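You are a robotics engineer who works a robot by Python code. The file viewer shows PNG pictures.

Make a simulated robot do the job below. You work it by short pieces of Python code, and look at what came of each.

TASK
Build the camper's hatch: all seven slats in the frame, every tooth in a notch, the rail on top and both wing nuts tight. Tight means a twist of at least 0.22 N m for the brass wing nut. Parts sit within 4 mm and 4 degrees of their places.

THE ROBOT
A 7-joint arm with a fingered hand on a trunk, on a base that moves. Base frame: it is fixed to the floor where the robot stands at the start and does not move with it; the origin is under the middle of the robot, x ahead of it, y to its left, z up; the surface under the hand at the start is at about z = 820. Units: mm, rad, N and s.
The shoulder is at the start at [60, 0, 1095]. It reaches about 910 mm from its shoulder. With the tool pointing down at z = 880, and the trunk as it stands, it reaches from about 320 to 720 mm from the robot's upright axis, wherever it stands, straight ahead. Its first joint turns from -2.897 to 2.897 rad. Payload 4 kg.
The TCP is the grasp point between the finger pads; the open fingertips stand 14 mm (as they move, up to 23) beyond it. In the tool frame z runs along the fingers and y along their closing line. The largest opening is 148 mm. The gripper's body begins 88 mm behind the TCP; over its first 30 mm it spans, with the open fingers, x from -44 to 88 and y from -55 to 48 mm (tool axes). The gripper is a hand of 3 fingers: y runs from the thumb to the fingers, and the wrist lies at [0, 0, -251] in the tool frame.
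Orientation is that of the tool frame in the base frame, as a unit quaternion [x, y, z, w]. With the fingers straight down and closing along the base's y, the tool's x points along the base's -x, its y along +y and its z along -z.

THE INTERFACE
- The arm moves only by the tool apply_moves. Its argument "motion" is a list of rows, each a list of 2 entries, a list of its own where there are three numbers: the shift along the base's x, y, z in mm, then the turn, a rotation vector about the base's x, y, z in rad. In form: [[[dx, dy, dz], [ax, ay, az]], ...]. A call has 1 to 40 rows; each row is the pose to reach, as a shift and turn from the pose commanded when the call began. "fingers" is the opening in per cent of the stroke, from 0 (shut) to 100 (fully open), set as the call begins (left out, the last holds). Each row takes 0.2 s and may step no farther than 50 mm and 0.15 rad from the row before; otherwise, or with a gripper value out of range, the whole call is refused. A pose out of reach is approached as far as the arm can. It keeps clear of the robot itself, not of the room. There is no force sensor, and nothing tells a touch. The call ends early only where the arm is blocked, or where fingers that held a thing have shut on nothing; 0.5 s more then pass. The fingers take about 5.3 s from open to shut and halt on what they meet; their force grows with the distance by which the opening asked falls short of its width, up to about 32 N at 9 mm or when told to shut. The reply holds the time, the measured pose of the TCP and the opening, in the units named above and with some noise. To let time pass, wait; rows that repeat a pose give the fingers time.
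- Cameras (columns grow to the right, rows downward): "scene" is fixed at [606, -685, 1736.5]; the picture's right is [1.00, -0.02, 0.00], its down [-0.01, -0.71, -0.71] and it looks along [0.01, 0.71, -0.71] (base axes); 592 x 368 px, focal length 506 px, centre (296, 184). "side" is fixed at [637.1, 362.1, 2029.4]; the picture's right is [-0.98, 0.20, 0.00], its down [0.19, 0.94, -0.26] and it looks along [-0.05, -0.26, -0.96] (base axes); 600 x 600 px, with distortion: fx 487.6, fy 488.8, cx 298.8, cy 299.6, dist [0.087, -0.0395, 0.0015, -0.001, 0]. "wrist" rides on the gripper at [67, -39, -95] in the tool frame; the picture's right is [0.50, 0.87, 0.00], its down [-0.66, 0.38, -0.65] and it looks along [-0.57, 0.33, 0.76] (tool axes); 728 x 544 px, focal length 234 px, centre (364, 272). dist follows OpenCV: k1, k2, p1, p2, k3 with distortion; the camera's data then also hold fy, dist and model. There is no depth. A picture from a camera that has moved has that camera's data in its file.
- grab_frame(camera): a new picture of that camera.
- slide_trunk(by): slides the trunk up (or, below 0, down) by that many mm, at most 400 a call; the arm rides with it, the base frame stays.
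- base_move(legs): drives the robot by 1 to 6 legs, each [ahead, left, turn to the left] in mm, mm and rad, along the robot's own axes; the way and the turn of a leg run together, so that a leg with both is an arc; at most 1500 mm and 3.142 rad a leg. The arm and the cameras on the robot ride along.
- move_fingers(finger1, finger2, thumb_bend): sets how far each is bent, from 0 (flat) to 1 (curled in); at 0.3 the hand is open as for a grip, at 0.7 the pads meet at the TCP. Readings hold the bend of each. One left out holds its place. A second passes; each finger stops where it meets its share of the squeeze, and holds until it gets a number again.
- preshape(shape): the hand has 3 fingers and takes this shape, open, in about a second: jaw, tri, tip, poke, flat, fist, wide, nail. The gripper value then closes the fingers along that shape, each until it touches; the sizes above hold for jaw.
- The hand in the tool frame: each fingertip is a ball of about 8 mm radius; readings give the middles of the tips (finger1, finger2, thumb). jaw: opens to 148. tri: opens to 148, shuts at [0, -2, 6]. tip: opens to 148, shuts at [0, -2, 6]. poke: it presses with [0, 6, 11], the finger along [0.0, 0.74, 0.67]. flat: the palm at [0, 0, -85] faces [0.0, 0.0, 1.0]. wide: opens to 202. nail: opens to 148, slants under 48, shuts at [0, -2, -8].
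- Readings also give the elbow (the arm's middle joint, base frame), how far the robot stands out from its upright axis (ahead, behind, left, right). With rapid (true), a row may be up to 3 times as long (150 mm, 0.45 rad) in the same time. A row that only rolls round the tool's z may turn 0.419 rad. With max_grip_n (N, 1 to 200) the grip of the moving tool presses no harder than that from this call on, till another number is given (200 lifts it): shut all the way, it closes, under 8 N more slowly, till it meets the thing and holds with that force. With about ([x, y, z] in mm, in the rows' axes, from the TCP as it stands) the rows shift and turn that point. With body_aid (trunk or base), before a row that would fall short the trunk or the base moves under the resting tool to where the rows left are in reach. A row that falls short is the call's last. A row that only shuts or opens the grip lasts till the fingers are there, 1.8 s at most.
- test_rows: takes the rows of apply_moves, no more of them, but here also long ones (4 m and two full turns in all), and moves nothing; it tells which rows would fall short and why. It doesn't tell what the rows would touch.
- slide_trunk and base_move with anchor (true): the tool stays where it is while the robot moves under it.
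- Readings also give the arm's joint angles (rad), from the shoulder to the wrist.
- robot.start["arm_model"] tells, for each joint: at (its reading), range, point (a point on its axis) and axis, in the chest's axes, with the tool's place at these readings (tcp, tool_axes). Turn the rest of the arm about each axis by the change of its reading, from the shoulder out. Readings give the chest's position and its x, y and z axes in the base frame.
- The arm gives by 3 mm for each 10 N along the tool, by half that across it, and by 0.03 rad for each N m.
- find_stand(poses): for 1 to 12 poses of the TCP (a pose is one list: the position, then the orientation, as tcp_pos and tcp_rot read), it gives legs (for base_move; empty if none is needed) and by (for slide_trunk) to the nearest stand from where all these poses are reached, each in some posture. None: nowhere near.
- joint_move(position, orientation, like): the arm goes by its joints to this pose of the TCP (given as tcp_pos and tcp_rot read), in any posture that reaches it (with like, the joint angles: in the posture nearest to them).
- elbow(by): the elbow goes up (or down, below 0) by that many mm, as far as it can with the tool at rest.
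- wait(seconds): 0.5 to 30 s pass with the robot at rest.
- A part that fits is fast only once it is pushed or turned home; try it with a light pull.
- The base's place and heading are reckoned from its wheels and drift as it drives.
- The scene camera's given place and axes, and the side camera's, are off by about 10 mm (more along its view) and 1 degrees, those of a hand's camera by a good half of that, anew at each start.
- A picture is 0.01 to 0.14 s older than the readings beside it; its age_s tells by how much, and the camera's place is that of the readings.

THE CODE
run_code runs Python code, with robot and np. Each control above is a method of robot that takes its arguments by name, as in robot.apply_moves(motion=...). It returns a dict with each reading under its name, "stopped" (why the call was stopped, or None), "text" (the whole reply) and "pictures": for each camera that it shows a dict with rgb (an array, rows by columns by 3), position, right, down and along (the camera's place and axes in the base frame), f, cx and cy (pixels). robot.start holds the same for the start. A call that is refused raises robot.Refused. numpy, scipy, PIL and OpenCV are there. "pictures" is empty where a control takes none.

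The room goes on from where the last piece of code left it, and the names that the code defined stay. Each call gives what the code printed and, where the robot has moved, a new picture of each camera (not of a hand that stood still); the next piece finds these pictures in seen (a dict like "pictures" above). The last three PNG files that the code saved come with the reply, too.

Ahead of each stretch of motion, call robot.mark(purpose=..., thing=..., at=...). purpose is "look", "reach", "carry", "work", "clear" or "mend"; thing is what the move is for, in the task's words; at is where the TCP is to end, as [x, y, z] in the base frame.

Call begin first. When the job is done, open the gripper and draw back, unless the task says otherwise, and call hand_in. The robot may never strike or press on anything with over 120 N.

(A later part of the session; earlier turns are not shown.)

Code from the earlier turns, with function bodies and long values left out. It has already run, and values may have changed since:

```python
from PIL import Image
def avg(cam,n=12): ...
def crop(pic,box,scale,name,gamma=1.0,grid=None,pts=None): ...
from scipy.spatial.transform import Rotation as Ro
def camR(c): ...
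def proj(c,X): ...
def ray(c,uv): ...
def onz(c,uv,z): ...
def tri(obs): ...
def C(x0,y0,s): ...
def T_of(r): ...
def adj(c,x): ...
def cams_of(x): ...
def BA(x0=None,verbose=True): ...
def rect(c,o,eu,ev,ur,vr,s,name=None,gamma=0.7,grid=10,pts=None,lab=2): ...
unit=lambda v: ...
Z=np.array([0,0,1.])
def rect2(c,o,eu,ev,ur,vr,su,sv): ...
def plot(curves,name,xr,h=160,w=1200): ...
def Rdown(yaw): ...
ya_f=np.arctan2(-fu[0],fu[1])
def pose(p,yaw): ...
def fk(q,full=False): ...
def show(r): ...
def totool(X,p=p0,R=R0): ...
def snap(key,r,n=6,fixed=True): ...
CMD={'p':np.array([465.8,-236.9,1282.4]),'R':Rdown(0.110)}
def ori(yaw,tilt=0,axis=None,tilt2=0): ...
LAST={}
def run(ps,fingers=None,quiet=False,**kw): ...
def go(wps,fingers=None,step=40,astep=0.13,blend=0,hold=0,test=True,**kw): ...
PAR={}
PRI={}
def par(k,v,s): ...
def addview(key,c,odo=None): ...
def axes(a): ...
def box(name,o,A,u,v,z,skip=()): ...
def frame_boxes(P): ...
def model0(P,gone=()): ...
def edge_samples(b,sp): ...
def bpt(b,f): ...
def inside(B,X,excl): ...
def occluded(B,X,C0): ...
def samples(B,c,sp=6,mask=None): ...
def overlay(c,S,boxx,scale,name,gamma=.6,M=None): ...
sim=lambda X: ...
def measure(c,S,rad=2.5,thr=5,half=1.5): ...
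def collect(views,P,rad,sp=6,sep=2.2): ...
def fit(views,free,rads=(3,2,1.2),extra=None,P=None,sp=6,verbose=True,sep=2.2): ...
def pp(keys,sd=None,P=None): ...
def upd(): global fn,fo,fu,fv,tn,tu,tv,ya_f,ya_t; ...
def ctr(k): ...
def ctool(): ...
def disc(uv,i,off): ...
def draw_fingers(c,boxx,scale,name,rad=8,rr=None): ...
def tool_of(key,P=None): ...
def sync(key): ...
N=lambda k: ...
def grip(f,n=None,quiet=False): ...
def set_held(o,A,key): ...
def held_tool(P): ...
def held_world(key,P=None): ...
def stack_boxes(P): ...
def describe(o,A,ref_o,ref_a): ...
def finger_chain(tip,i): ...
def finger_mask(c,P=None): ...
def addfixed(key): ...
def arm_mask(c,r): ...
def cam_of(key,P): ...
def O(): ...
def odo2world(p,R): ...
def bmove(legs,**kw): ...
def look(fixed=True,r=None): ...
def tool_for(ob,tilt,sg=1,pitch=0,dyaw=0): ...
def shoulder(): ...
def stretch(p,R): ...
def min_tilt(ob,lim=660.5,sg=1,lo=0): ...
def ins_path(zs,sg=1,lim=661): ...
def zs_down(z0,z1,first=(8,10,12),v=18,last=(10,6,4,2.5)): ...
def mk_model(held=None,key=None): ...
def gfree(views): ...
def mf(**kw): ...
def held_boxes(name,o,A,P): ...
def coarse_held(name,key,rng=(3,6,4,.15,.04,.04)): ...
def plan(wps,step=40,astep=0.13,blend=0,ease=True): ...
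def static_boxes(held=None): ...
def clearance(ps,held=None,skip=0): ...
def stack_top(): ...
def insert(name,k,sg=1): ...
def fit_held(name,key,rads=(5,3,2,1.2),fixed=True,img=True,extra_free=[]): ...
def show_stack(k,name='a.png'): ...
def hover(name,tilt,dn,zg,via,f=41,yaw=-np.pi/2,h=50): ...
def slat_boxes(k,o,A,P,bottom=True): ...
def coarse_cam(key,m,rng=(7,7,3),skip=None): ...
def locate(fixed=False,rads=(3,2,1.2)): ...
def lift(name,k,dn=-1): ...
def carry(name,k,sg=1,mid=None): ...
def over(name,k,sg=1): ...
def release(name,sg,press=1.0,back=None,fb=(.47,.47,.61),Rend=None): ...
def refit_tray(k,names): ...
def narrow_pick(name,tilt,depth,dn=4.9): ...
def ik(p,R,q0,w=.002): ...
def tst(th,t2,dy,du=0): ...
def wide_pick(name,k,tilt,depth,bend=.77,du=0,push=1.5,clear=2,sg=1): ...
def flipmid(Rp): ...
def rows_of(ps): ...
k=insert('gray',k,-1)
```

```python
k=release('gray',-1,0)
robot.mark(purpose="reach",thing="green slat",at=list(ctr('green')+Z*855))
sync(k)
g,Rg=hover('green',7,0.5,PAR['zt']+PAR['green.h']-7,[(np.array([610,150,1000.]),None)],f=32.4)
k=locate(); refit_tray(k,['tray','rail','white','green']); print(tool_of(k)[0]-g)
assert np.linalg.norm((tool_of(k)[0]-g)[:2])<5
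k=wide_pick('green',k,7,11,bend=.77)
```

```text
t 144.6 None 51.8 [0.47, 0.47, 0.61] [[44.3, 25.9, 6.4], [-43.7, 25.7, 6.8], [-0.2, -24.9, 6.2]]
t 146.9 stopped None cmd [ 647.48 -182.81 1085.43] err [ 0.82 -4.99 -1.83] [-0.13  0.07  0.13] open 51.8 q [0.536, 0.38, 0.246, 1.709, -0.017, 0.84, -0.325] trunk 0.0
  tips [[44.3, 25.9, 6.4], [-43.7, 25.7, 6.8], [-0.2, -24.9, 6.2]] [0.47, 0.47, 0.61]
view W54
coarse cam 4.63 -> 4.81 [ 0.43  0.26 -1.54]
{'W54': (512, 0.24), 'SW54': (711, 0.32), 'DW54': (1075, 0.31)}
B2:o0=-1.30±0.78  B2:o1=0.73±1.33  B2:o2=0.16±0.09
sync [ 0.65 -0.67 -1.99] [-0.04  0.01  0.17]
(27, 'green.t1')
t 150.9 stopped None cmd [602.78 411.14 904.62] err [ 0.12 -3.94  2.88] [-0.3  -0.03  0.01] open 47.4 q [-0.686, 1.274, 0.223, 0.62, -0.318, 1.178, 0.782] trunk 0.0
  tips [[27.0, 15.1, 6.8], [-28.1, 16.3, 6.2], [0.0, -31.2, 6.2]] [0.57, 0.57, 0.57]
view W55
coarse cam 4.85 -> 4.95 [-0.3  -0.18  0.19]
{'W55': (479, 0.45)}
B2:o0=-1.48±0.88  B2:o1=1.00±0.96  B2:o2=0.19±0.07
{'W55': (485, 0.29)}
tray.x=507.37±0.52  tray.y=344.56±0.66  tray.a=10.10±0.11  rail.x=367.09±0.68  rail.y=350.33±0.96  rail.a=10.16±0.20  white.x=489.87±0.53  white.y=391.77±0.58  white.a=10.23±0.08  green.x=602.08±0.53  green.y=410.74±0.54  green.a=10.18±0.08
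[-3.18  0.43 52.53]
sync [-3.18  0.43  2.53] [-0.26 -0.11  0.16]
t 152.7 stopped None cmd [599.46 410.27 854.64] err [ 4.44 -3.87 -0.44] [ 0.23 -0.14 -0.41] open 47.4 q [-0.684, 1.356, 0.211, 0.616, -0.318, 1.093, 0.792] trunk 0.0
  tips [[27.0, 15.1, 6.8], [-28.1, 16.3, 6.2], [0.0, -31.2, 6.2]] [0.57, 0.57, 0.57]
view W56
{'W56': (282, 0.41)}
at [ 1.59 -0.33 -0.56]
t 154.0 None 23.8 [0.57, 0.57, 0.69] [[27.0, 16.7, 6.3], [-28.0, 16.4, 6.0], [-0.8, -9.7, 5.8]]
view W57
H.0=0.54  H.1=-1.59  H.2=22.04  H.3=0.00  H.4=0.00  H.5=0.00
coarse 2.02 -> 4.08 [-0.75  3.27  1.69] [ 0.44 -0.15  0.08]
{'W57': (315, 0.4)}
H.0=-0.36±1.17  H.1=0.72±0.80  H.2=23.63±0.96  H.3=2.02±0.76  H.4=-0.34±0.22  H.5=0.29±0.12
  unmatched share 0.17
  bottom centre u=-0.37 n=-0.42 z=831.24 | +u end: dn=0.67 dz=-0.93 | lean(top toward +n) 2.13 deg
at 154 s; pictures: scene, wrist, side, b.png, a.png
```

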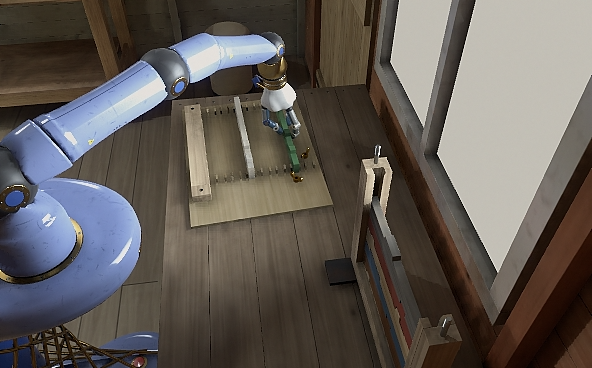

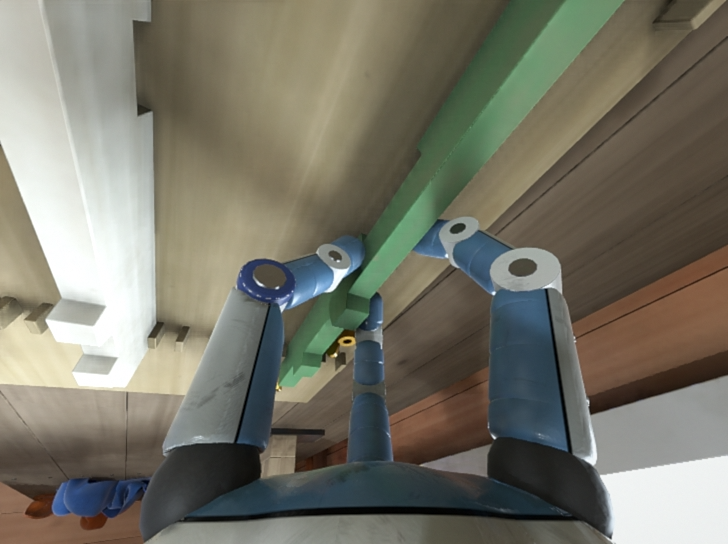

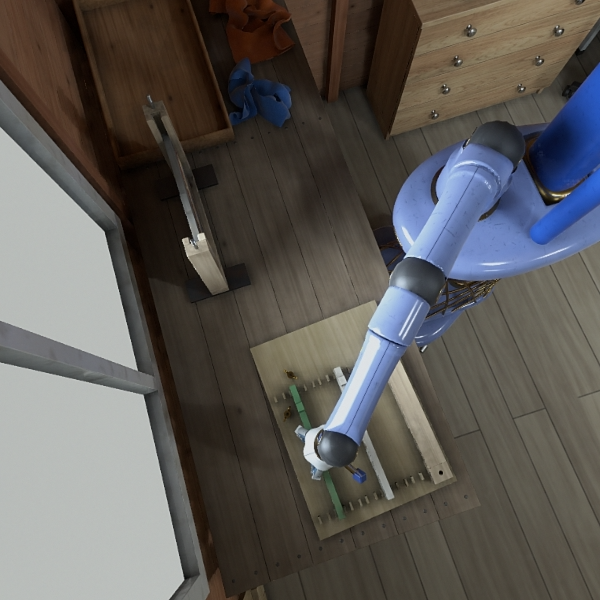

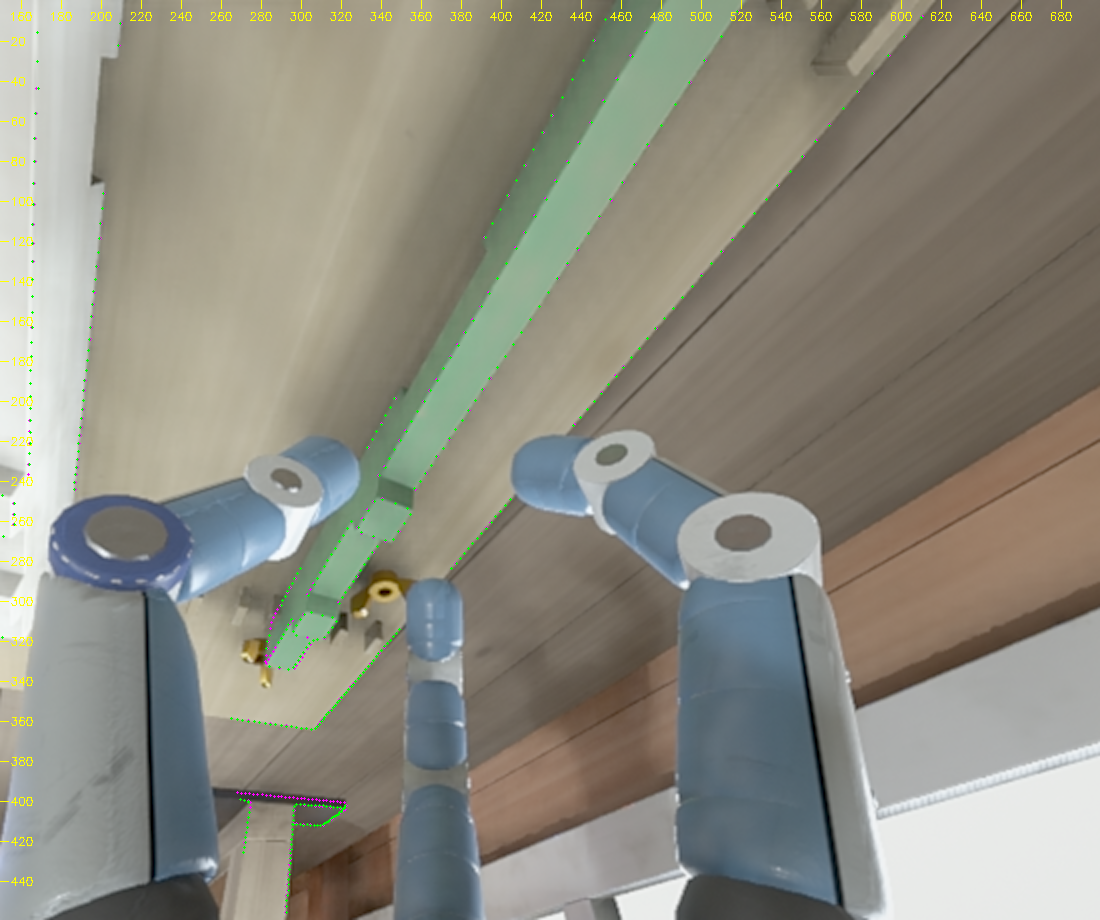

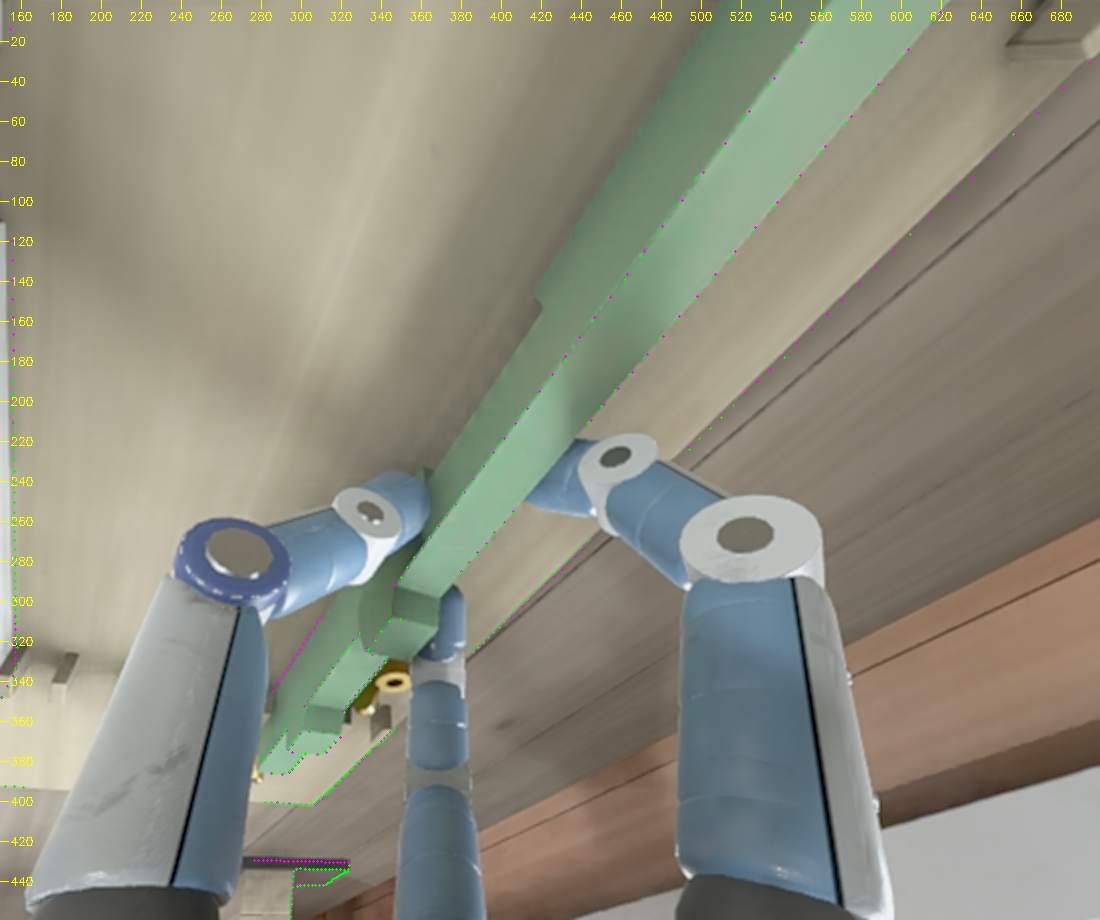

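```python
show_stack('W54','c.png')
mf(thumb_bend=.78)
k=lift('green',k,dn=-2.5); k=carry('green',k)
assert LAST['q']<.45
k=over('green',k)
```

```text
t 154.9 None 22.9 [0.56, 0.56, 0.7] [[26.8, 19.8, 6.9], [-28.5, 20.2, 6.6], [0.0, -5.9, 3.2]]
sync [-1.32 -0.29 -0.03] [ 0.12  0.01 -0.16]
t 156.3 stopped None cmd [599.56 402.11 919.61] err [ 6.04 -3.91 -0.81] [ 0.08  0.17 -0.17] open 22.9 q [-0.661, 1.206, 0.216, 0.716, -0.302, 1.145, 0.782] trunk 0.0
  tips [[26.8, 19.8, 6.9], [-28.0, 21.9, 6.8], [0.0, -5.9, 3.2]] [0.56, 0.56, 0.7]
view W58
coarse 1.71 -> 5.29 [ 0.46  4.67 -0.78] [ 3.86 -0.29 -0.02]
{'W58': (350, 0.31), 'SW58': (1164, 0.52), 'DW58': (762, 0.38)}
H.0=-0.12±0.29  H.1=4.25±0.16  H.2=22.82±0.25  H.3=5.77±0.30  H.4=-0.45±0.12  H.5=0.08±0.09
  unmatched share 0.05
  bottom centre u=-8.86 n=3.64 z=898.08 | +u end: dn=-0.23 dz=-0.90 | lean(top toward +n) 5.89 deg
sync [ 0.77 -0.66  0.6 ] [0.13 0.03 0.12]
(23, 'cheekNR')
t 161.0 stopped None cmd [ 725.12 -193.53 1151.3 ] err [ 4.18 -3.77 -0.7 ] [ 0.1   0.17 -0.23] open 22.9 q [0.421, 0.583, 0.162, 1.169, -0.012, 1.185, -0.3] trunk 0.0
  tips [[26.8, 19.8, 6.9], [-28.0, 21.9, 6.8], [0.0, -5.9, 3.2]] [0.56, 0.56, 0.7]
view W59
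coarse cam 3.59 -> 3.98 [-1.7   0.23  1.24]
{'W59': (346, 0.47), 'SW59': (698, 0.48), 'DW59': (826, 0.42)}
H.0=0.70±0.21  H.1=3.82±0.20  H.2=21.73±0.23  H.3=5.07±0.32  H.4=-0.13±0.12  H.5=-0.11±0.09  B2:o0=-1.34±0.75  B2:o1=3.09±1.30  B2:o2=0.03±0.08
  unmatched share 0.28
  bottom centre u=1.29 n=-48.52 z=1130.11 | +u end: dn=-0.23 dz=1.06 | lean(top toward +n) -0.50 deg
stretch 632.8625543211214 0.0
sync [ 2.14  0.73 -0.84] [ 0.09  0.22 -0.16]
t 162.5 stopped None cmd [ 775.74 -188.   1144.36] err [ 2.66 -3.3  -0.36] [-0.02 -0.37 -0.04] open 22.9 q [0.36, 0.782, 0.147, 0.845, -0.042, 1.311, -0.267] trunk 0.0
  tips [[26.8, 19.8, 6.9], [-28.0, 21.9, 6.8], [0.0, -5.9, 3.2]] [0.56, 0.56, 0.7]
view W60
{'W60': (422, 0.42), 'SW60': (776, 0.51), 'DW60': (709, 0.44)}
H.0=0.96±0.36  H.1=3.82±0.15  H.2=21.89±0.29  H.3=5.57±0.29  H.4=-0.30±0.12  H.5=0.05±0.08  B2:o0=-1.53±0.78  B2:o1=-0.42±1.25  B2:o2=0.23±0.08
  unmatched share 0.07
  bottom centre u=-0.23 n=0.75 z=1122.99 | +u end: dn=-0.17 dz=-0.45 | lean(top toward +n) 0.17 deg
at 163 s; pictures: scene, wrist, side, c.png, a.png
```

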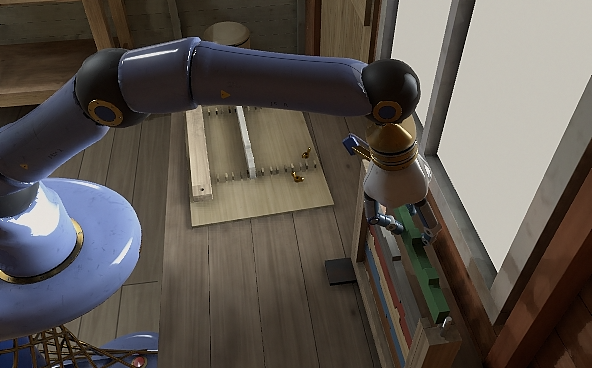

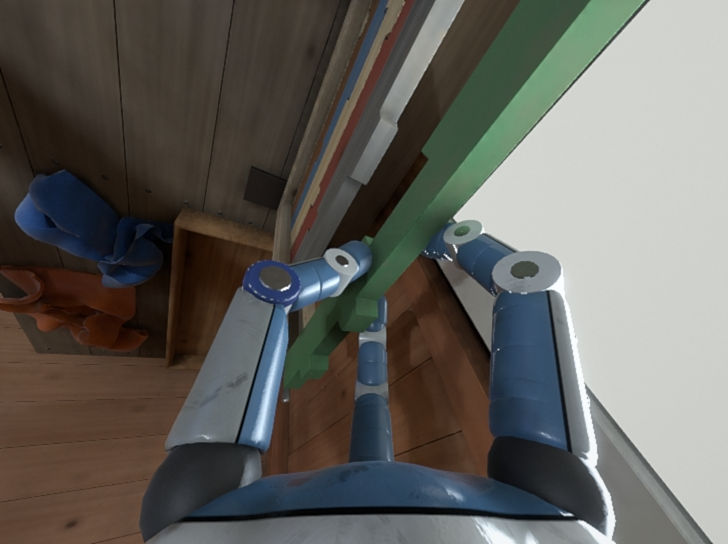

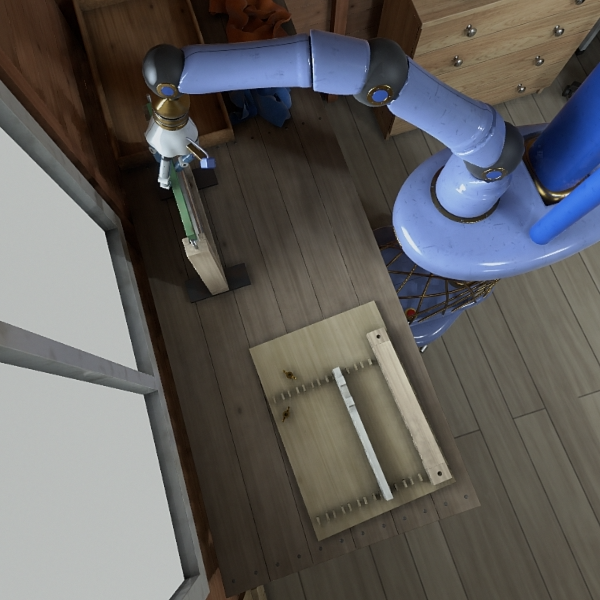

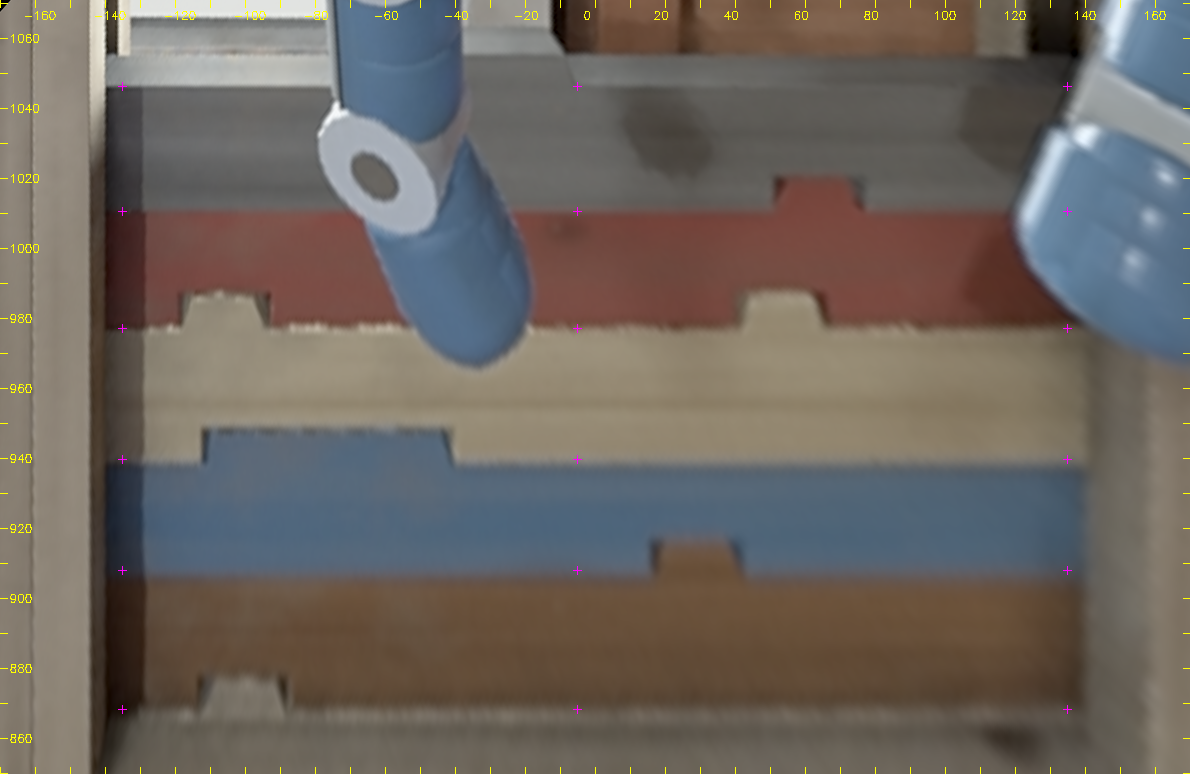

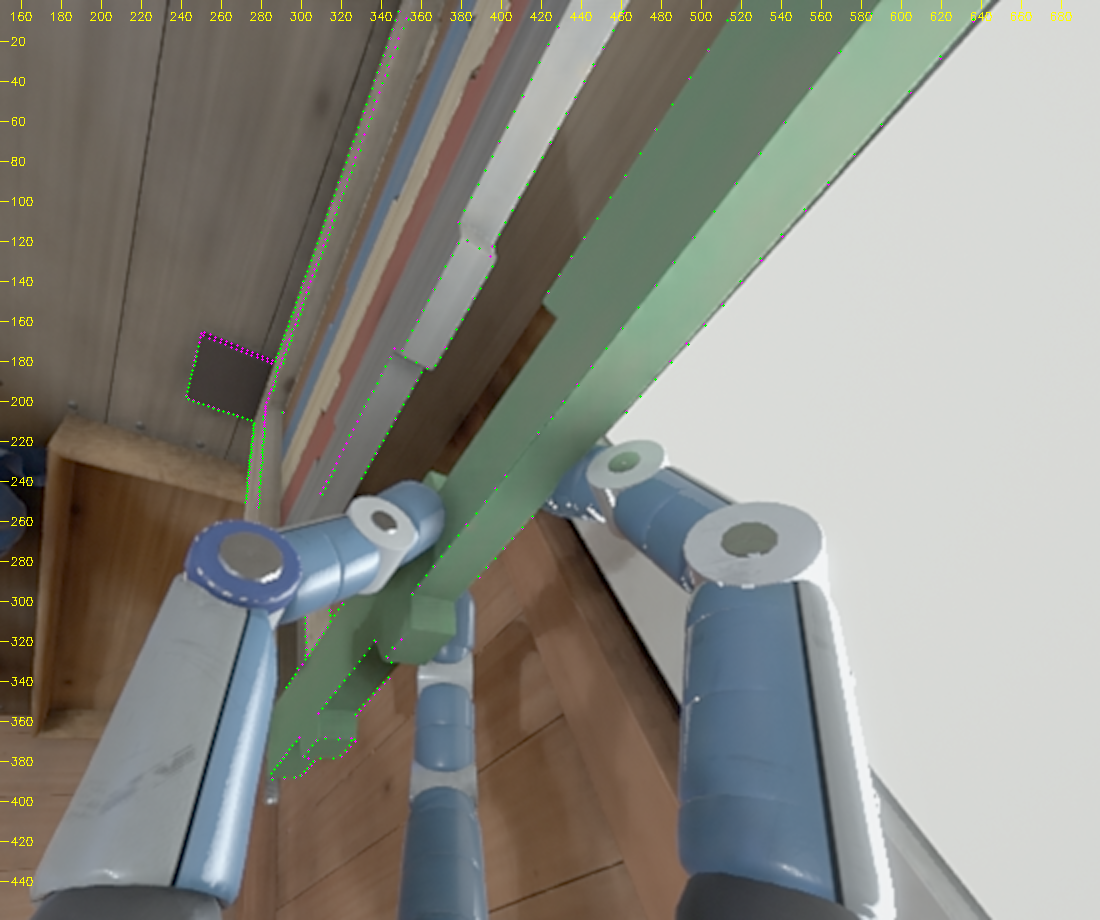

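```python
def retray(k,names,held=None):
    m=mk_model(held,k); kk=[a+b for a in names for b in ('.x','.y','.a')]; old=dict(PAR)
    for a in kk: PRI[a]=(PAR[a],4 if a[-1]!='a' else .02)
    fit({'S'+k:m,'D'+k:m},kk,rads=(3,2,1.2)); print({a:round(float((PAR[a]-old[a])*(57.3 if a[-1]=='a' else 1)),2) for a in kk})
    for a in kk: PRI[a]=(PAR[a],1 if a[-1]!='a' else .004)
retray(k,['tray','rail','white'],'green')
k=insert('green',k)
o,A=held_world(k); assert abs(o[2]-stack_top())<3
k=release('green',1,0.5)
```

```text
{'SW60': (530, 0.31), 'DW60': (499, 0.28)}
{'tray.x': 3.21, 'tray.y': 0.9, 'tray.a': -0.21, 'rail.x': 2.22, 'rail.y': 0.96, 'rail.a': 0.11, 'white.x': 2.37, 'white.y': 1.24, 'white.a': -0.08}
sync [ 0.66 -0.43 -0.84] [ 0.01 -0.33  0.25]
t 164.1 stopped None cmd [ 775.57 -188.36 1120.5 ] err [ 1.93 -4.64  0.5 ] [-0.22  0.12 -0.22] open 22.9 q [0.365, 0.777, 0.147, 0.923, -0.042, 1.237, -0.269] trunk 0.0
  tips [[26.8, 19.8, 6.9], [-28.0, 21.9, 6.8], [0.0, -5.9, 3.2]] [0.56, 0.56, 0.7]
view W61
{'W61': (402, 0.43), 'SW61': (731, 0.32), 'DW61': (739, 0.28)}
H.0=0.38±0.31  H.1=3.79±0.16  H.2=22.27±0.25  H.3=6.00±0.30  H.4=-0.35±0.11  H.5=0.13±0.07  B2:o0=-1.94±0.76  B2:o1=0.18±1.23  B2:o2=0.23±0.08
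  unmatched share 0.11
  bottom centre u=-0.72 n=0.29 z=1100.16 | +u end: dn=0.17 dz=-0.91 | lean(top toward +n) 0.55 deg
sync [ 0.28 -0.01  0.56] [-0.32  0.07  0.03]
t 166.1 stopped None cmd [ 775.29 -187.84 1066.8 ] err [ 2.71 -4.26  1.7 ] [ 0.06  0.09 -0.44] open 22.9 q [0.375, 0.787, 0.147, 1.072, -0.033, 1.072, -0.278] trunk 0.0
  tips [[27.8, 20.4, 5.7], [-28.0, 21.9, 6.8], [0.3, -5.0, 3.5]] [0.56, 0.56, 0.71]
view W62
{'W62': (318, 0.48), 'SW62': (507, 0.31), 'DW62': (712, 0.27)}
H.0=0.87±0.35  H.1=4.03±0.18  H.2=21.63±0.26  H.3=6.64±0.36  H.4=-0.61±0.13  H.5=0.02±0.10  B2:o0=-2.40±0.74  B2:o1=1.33±1.38  B2:o2=0.18±0.08
  unmatched share 0.28
  bottom centre u=0.85 n=0.33 z=1047.58 | +u end: dn=0.18 dz=-0.55 | lean(top toward +n) 0.60 deg
seat at 1046.1736684651187
t 167.4 None 51.2 [0.47, 0.47, 0.61] [[43.1, 26.1, 5.9], [-43.8, 25.7, 6.6], [-0.1, -25.2, 5.9]]
t 169.6 stopped None cmd [ 647.48 -182.81 1111.3 ] err [ 0.62 -4.59  0.9 ] [ 0.22 -0.08 -0.34] open 51.7 q [0.504, 0.351, 0.204, 1.663, 0.017, 0.922, -0.337] trunk 0.0
  tips [[44.4, 26.0, 5.9], [-43.8, 25.7, 6.6], [-0.1, -25.2, 5.9]] [0.47, 0.47, 0.61]
view W63
coarse cam 3.73 -> 4.64 [ 1.33 -0.98 -0.88]
{'W63': (499, 0.41), 'SW63': (710, 0.38), 'DW63': (847, 0.27)}
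B2:o0=-0.22±0.77  B2:o1=2.31±1.26  B2:o2=0.04±0.09
at 170 s; pictures: scene, wrist, side, a.png
```

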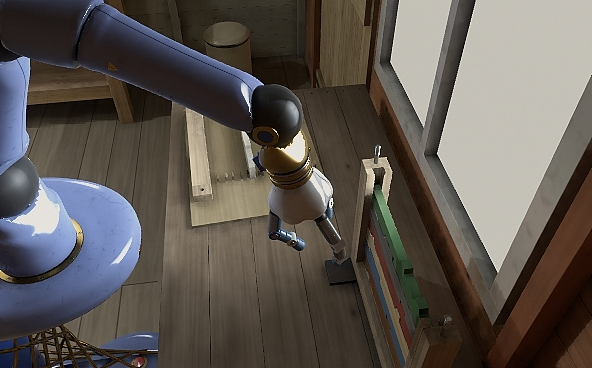

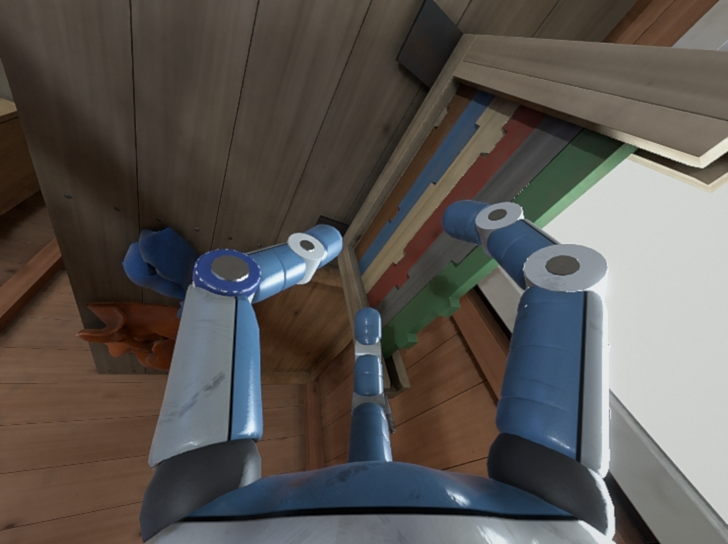

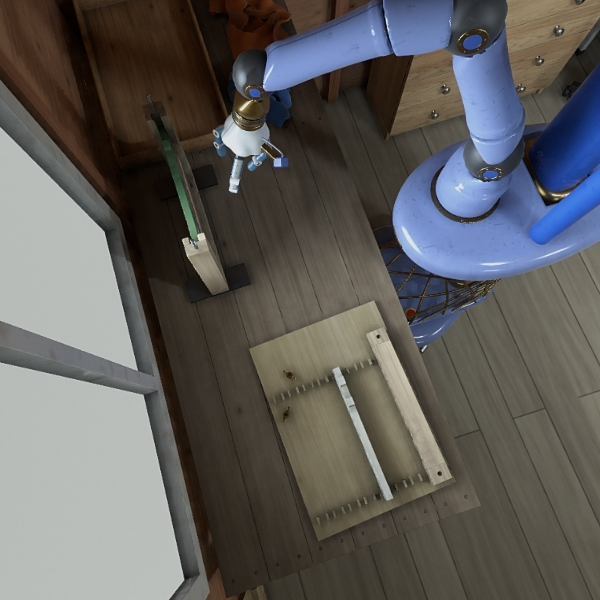

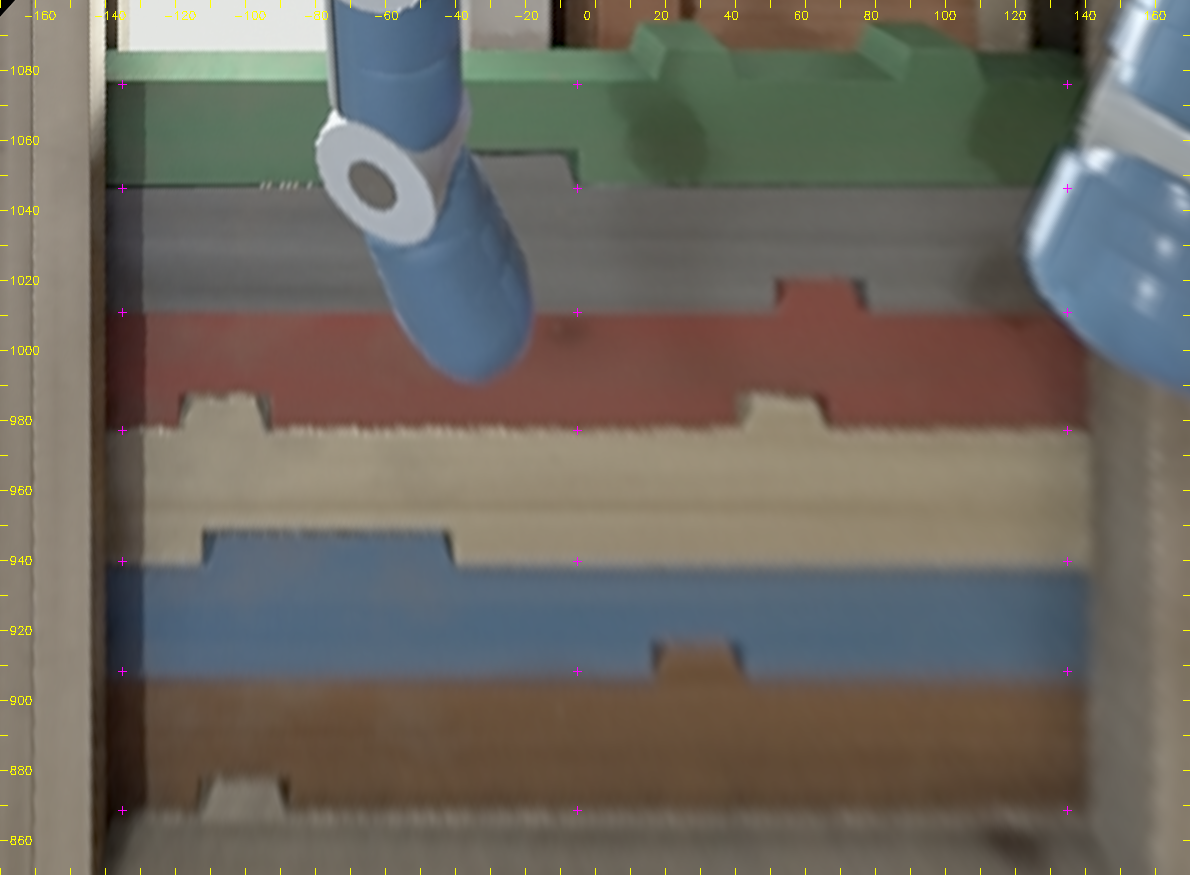

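```python
robot.mark(purpose="reach",thing="white slat",at=list(ctr('white')+Z*861))
sync(k)
y0=ya_f-np.pi/2
g,Rg=hover('white',-6,-0.7,PAR['zt']+PAR['white.h']-10,[(np.array([590,20,1060.]),ori(y0+1.1,6)),(np.array([535,220,995.]),ori(y0+2.2,0))],f=31,yaw=np.pi/2)
k=locate(); refit_tray(k,['tray','rail','white']); print(tool_of(k)[0]-g)
assert np.linalg.norm((tool_of(k)[0]-g)[:2])<6
k=wide_pick('white',k,6,15,bend=.78,sg=-1,push=2.5)
```

```text
sync [-0.9   0.35 -0.84] [ 0.16 -0.04 -0.27]
(27, 'white')
t 175.6 stopped None cmd [491.56 392.88 911.64] err [ 1.74 -3.28  0.86] [-0.13 -0.15 -0.48] open 46.8 q [-0.452, 1.19, 0.801, 1.035, -0.703, 1.244, -2.059] trunk 0.0
  tips [[26.7, 15.3, 5.8], [-27.4, 14.6, 6.4], [0.0, -31.4, 6.6]] [0.58, 0.58, 0.57]
view W64
coarse cam 5.24 -> 5.46 [ 0.48 -0.68  0.46]
{'W64': (383, 0.5)}
B2:o0=0.42±0.84  B2:o1=0.42±1.00  B2:o2=0.18±0.08
{'W64': (379, 0.34)}
tray.x=509.80±0.62  tray.y=345.04±0.68  tray.a=9.98±0.15  rail.x=369.76±0.63  rail.y=351.33±0.71  rail.a=10.21±0.15  white.x=492.53±0.60  white.y=393.20±0.67  white.a=10.15±0.13
[ 0.18 -0.63 50.3 ]
sync [ 0.18 -0.63  0.3 ] [-0.11 -0.13 -0.19]
t 177.5 stopped None cmd [495.67 393.76 861.  ] err [ 1.23 -4.46 -1.1 ] [-0.19 -0.07  0.1 ] open 47.0 q [-0.471, 1.283, 0.768, 0.997, -0.728, 1.182, -2.08] trunk 0.0
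  tips [[26.7, 15.3, 5.8], [-27.4, 14.6, 6.4], [0.0, -31.4, 6.6]] [0.58, 0.58, 0.57]
view W65
{'W65': (158, 0.53)}
at [-0.64 -0.73 -0.39]
t 178.8 None 23.2 [0.57, 0.57, 0.69] [[27.0, 18.2, 5.7], [-27.7, 18.0, 5.8], [0.8, -9.3, 5.7]]
view W66
H.0=-0.70  H.1=-0.53  H.2=28.69  H.3=0.00  H.4=0.00  H.5=0.00
coarse 2.78 -> 5.58 [-0.12  3.44  2.24] [ 1.2  -0.82  0.64]
{'W66': (266, 0.45)}
H.0=-0.94±0.11  H.1=1.78±0.39  H.2=30.16±0.36  H.3=1.75±0.39  H.4=-0.44±0.15  H.5=0.28±0.13
  unmatched share 0.13
  bottom centre u=-0.20 n=-0.30 z=830.96 | +u end: dn=0.67 dz=1.50 | lean(top toward +n) -1.86 deg
at 179 s; pictures: scene, wrist, side, b.png, a.png
```

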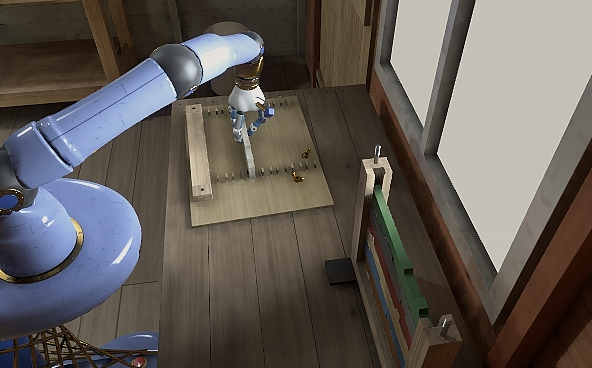

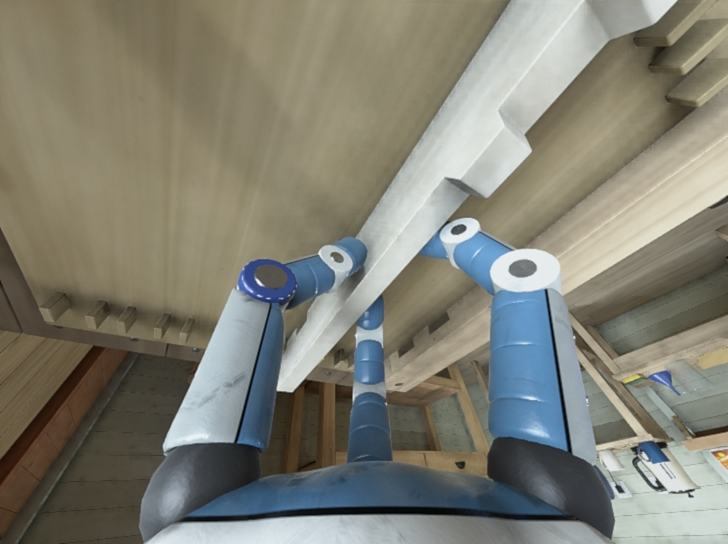

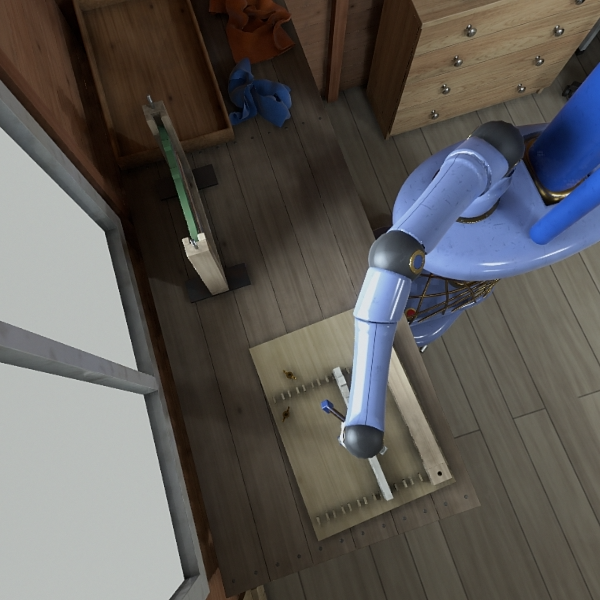

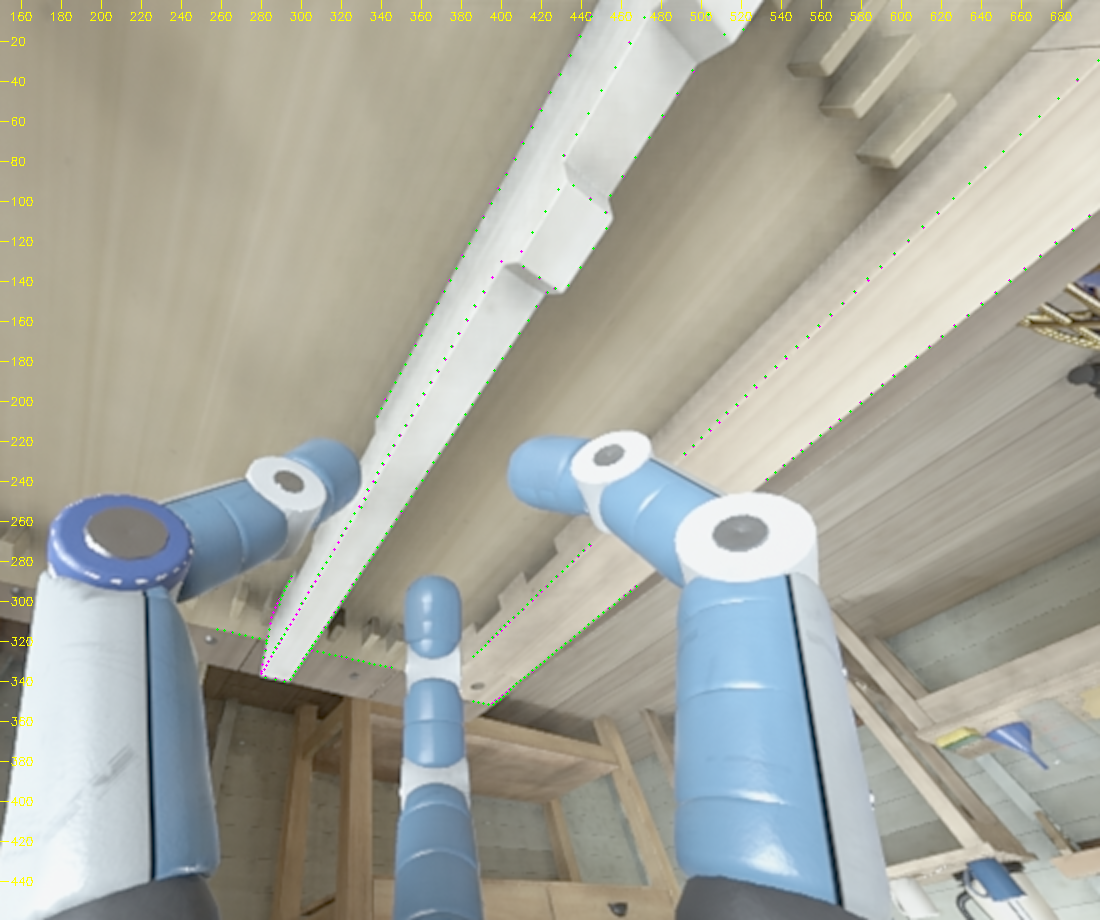

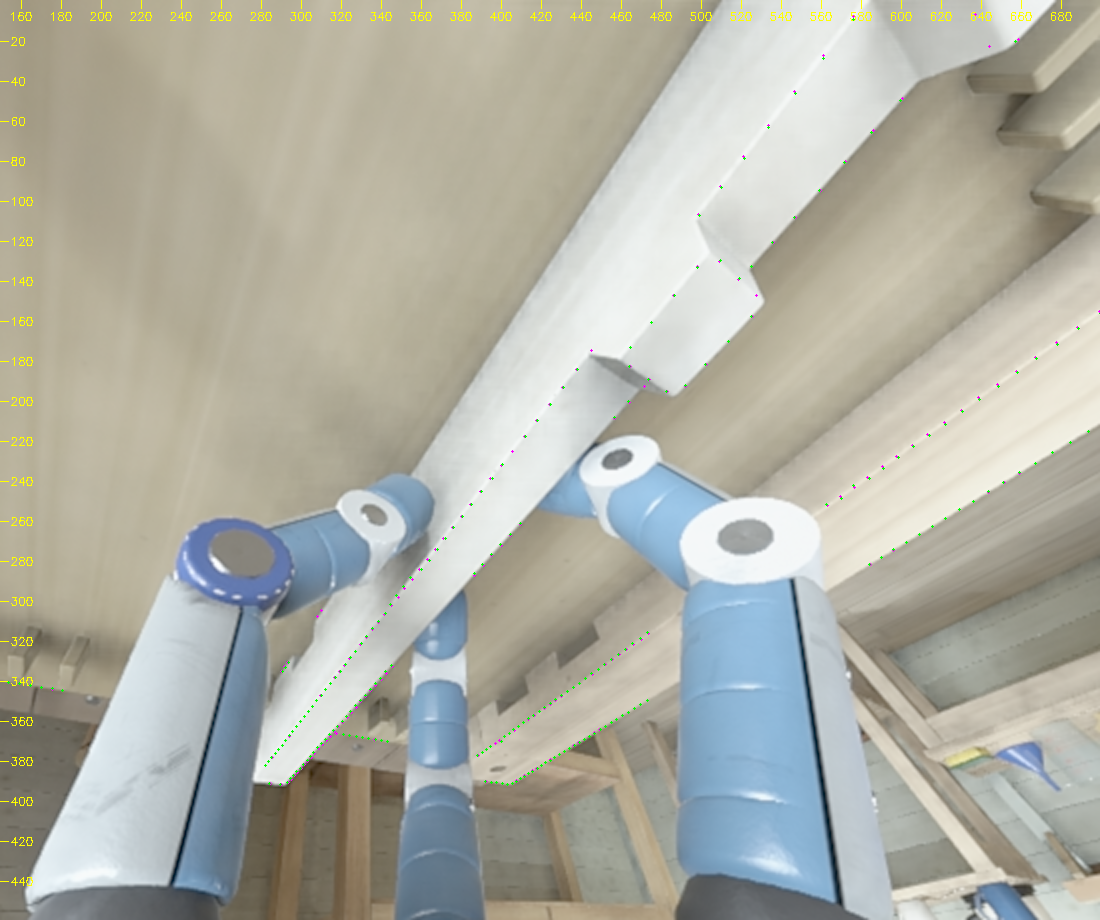

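```python
Ar=axes(PAR['rail.a'])
Image.fromarray(np.vstack([rect(cam_of(kk_,PAR),ctr('rail')-Ar[1]*22.5,Ar[0],Z,(-190,195),(822,865),3.6) for kk_ in ('W64','W65')])).save('c.png')
k=lift('white',k,dn=1.5); k=carry('white',k,-1,flipmid)
assert LAST['q']<.45
k=over('white',k,-1)
```

```text
sync [ 1.5  -0.85 -0.21] [-0.   -0.21  0.3 ]
t 180.3 stopped None cmd [498.59 385.04 925.79] err [-0.79 -3.44 -0.09] [-0.03  0.15 -0.21] open 23.0 q [-0.435, 1.159, 0.799, 1.051, -0.684, 1.257, -2.082] trunk 0.0
  tips [[27.3, 20.5, 6.7], [-26.6, 20.4, 6.8], [0.3, -6.9, 5.6]] [0.56, 0.56, 0.7]
view W67
coarse 2.74 -> 6.18 [-0.09  2.87  1.53] [-0.09  0.04 -0.06]
{'W67': (339, 0.35), 'SW67': (1060, 0.33), 'DW67': (766, 0.33)}
H.0=-0.61±0.08  H.1=4.59±0.14  H.2=30.29±0.21  H.3=0.16±0.26  H.4=0.12±0.08  H.5=-0.15±0.07
  unmatched share 0.22
  bottom centre u=-7.83 n=-4.53 z=896.78 | +u end: dn=-0.70 dz=-0.01 | lean(top toward +n) -0.20 deg
sync [-1.51  0.49  0.66] [-0.05  0.06  0.04]
(23, 'cheekNR')
t 187.0 stopped None cmd [ 726.5  -192.7  1159.64] err [ 1.6  -5.3   0.96] [-0.18 -0.2  -0.26] open 23.1 q [0.417, 0.689, 0.23, 0.955, -0.12, 1.405, -0.243] trunk 0.0
  tips [[27.3, 20.5, 6.7], [-26.6, 20.4, 6.8], [0.3, -6.9, 5.6]] [0.56, 0.56, 0.7]
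view W68
coarse cam 2.95 -> 4.5 [-3.68 -0.85  0.52]
{'W68': (380, 0.42), 'SW68': (691, 0.31), 'DW68': (816, 0.39)}
H.0=-0.38±0.06  H.1=4.53±0.14  H.2=30.14±0.12  H.3=0.55±0.21  H.4=0.23±0.06  H.5=-0.25±0.06  B2:o0=-1.84±0.74  B2:o1=-0.59±1.19  B2:o2=0.24±0.08
  unmatched share 0.13
  bottom centre u=-0.36 n=-49.35 z=1129.99 | +u end: dn=0.12 dz=0.04 | lean(top toward +n) 0.23 deg
stretch 659.102069395383 0.0
sync [ 0.7  -0.44 -0.18] [-0.07 -0.17 -0.15]
t 188.4 stopped None cmd [ 776.03 -186.79 1153.37] err [ 3.07 -4.41  0.53] [-0.12  0.19 -0.15] open 23.1 q [0.326, 0.976, 0.209, 0.44, -0.15, 1.628, -0.244] trunk 0.0
  tips [[27.3, 20.5, 6.7], [-26.6, 20.4, 6.8], [0.3, -6.9, 5.6]] [0.56, 0.56, 0.7]
view W69
{'W69': (369, 0.46), 'SW69': (655, 0.32), 'DW69': (695, 0.39)}
H.0=-0.73±0.10  H.1=4.64±0.13  H.2=30.90±0.22  H.3=1.15±0.19  H.4=-0.12±0.10  H.5=0.01±0.08  B2:o0=-3.61±0.75  B2:o1=-1.62±1.27  B2:o2=0.39±0.08
  unmatched share 0.05
  bottom centre u=-0.77 n=-0.75 z=1123.54 | +u end: dn=0.07 dz=-1.08 | lean(top toward +n) 0.78 deg
at 188 s; pictures: scene, wrist, side, c.png, a.png
```

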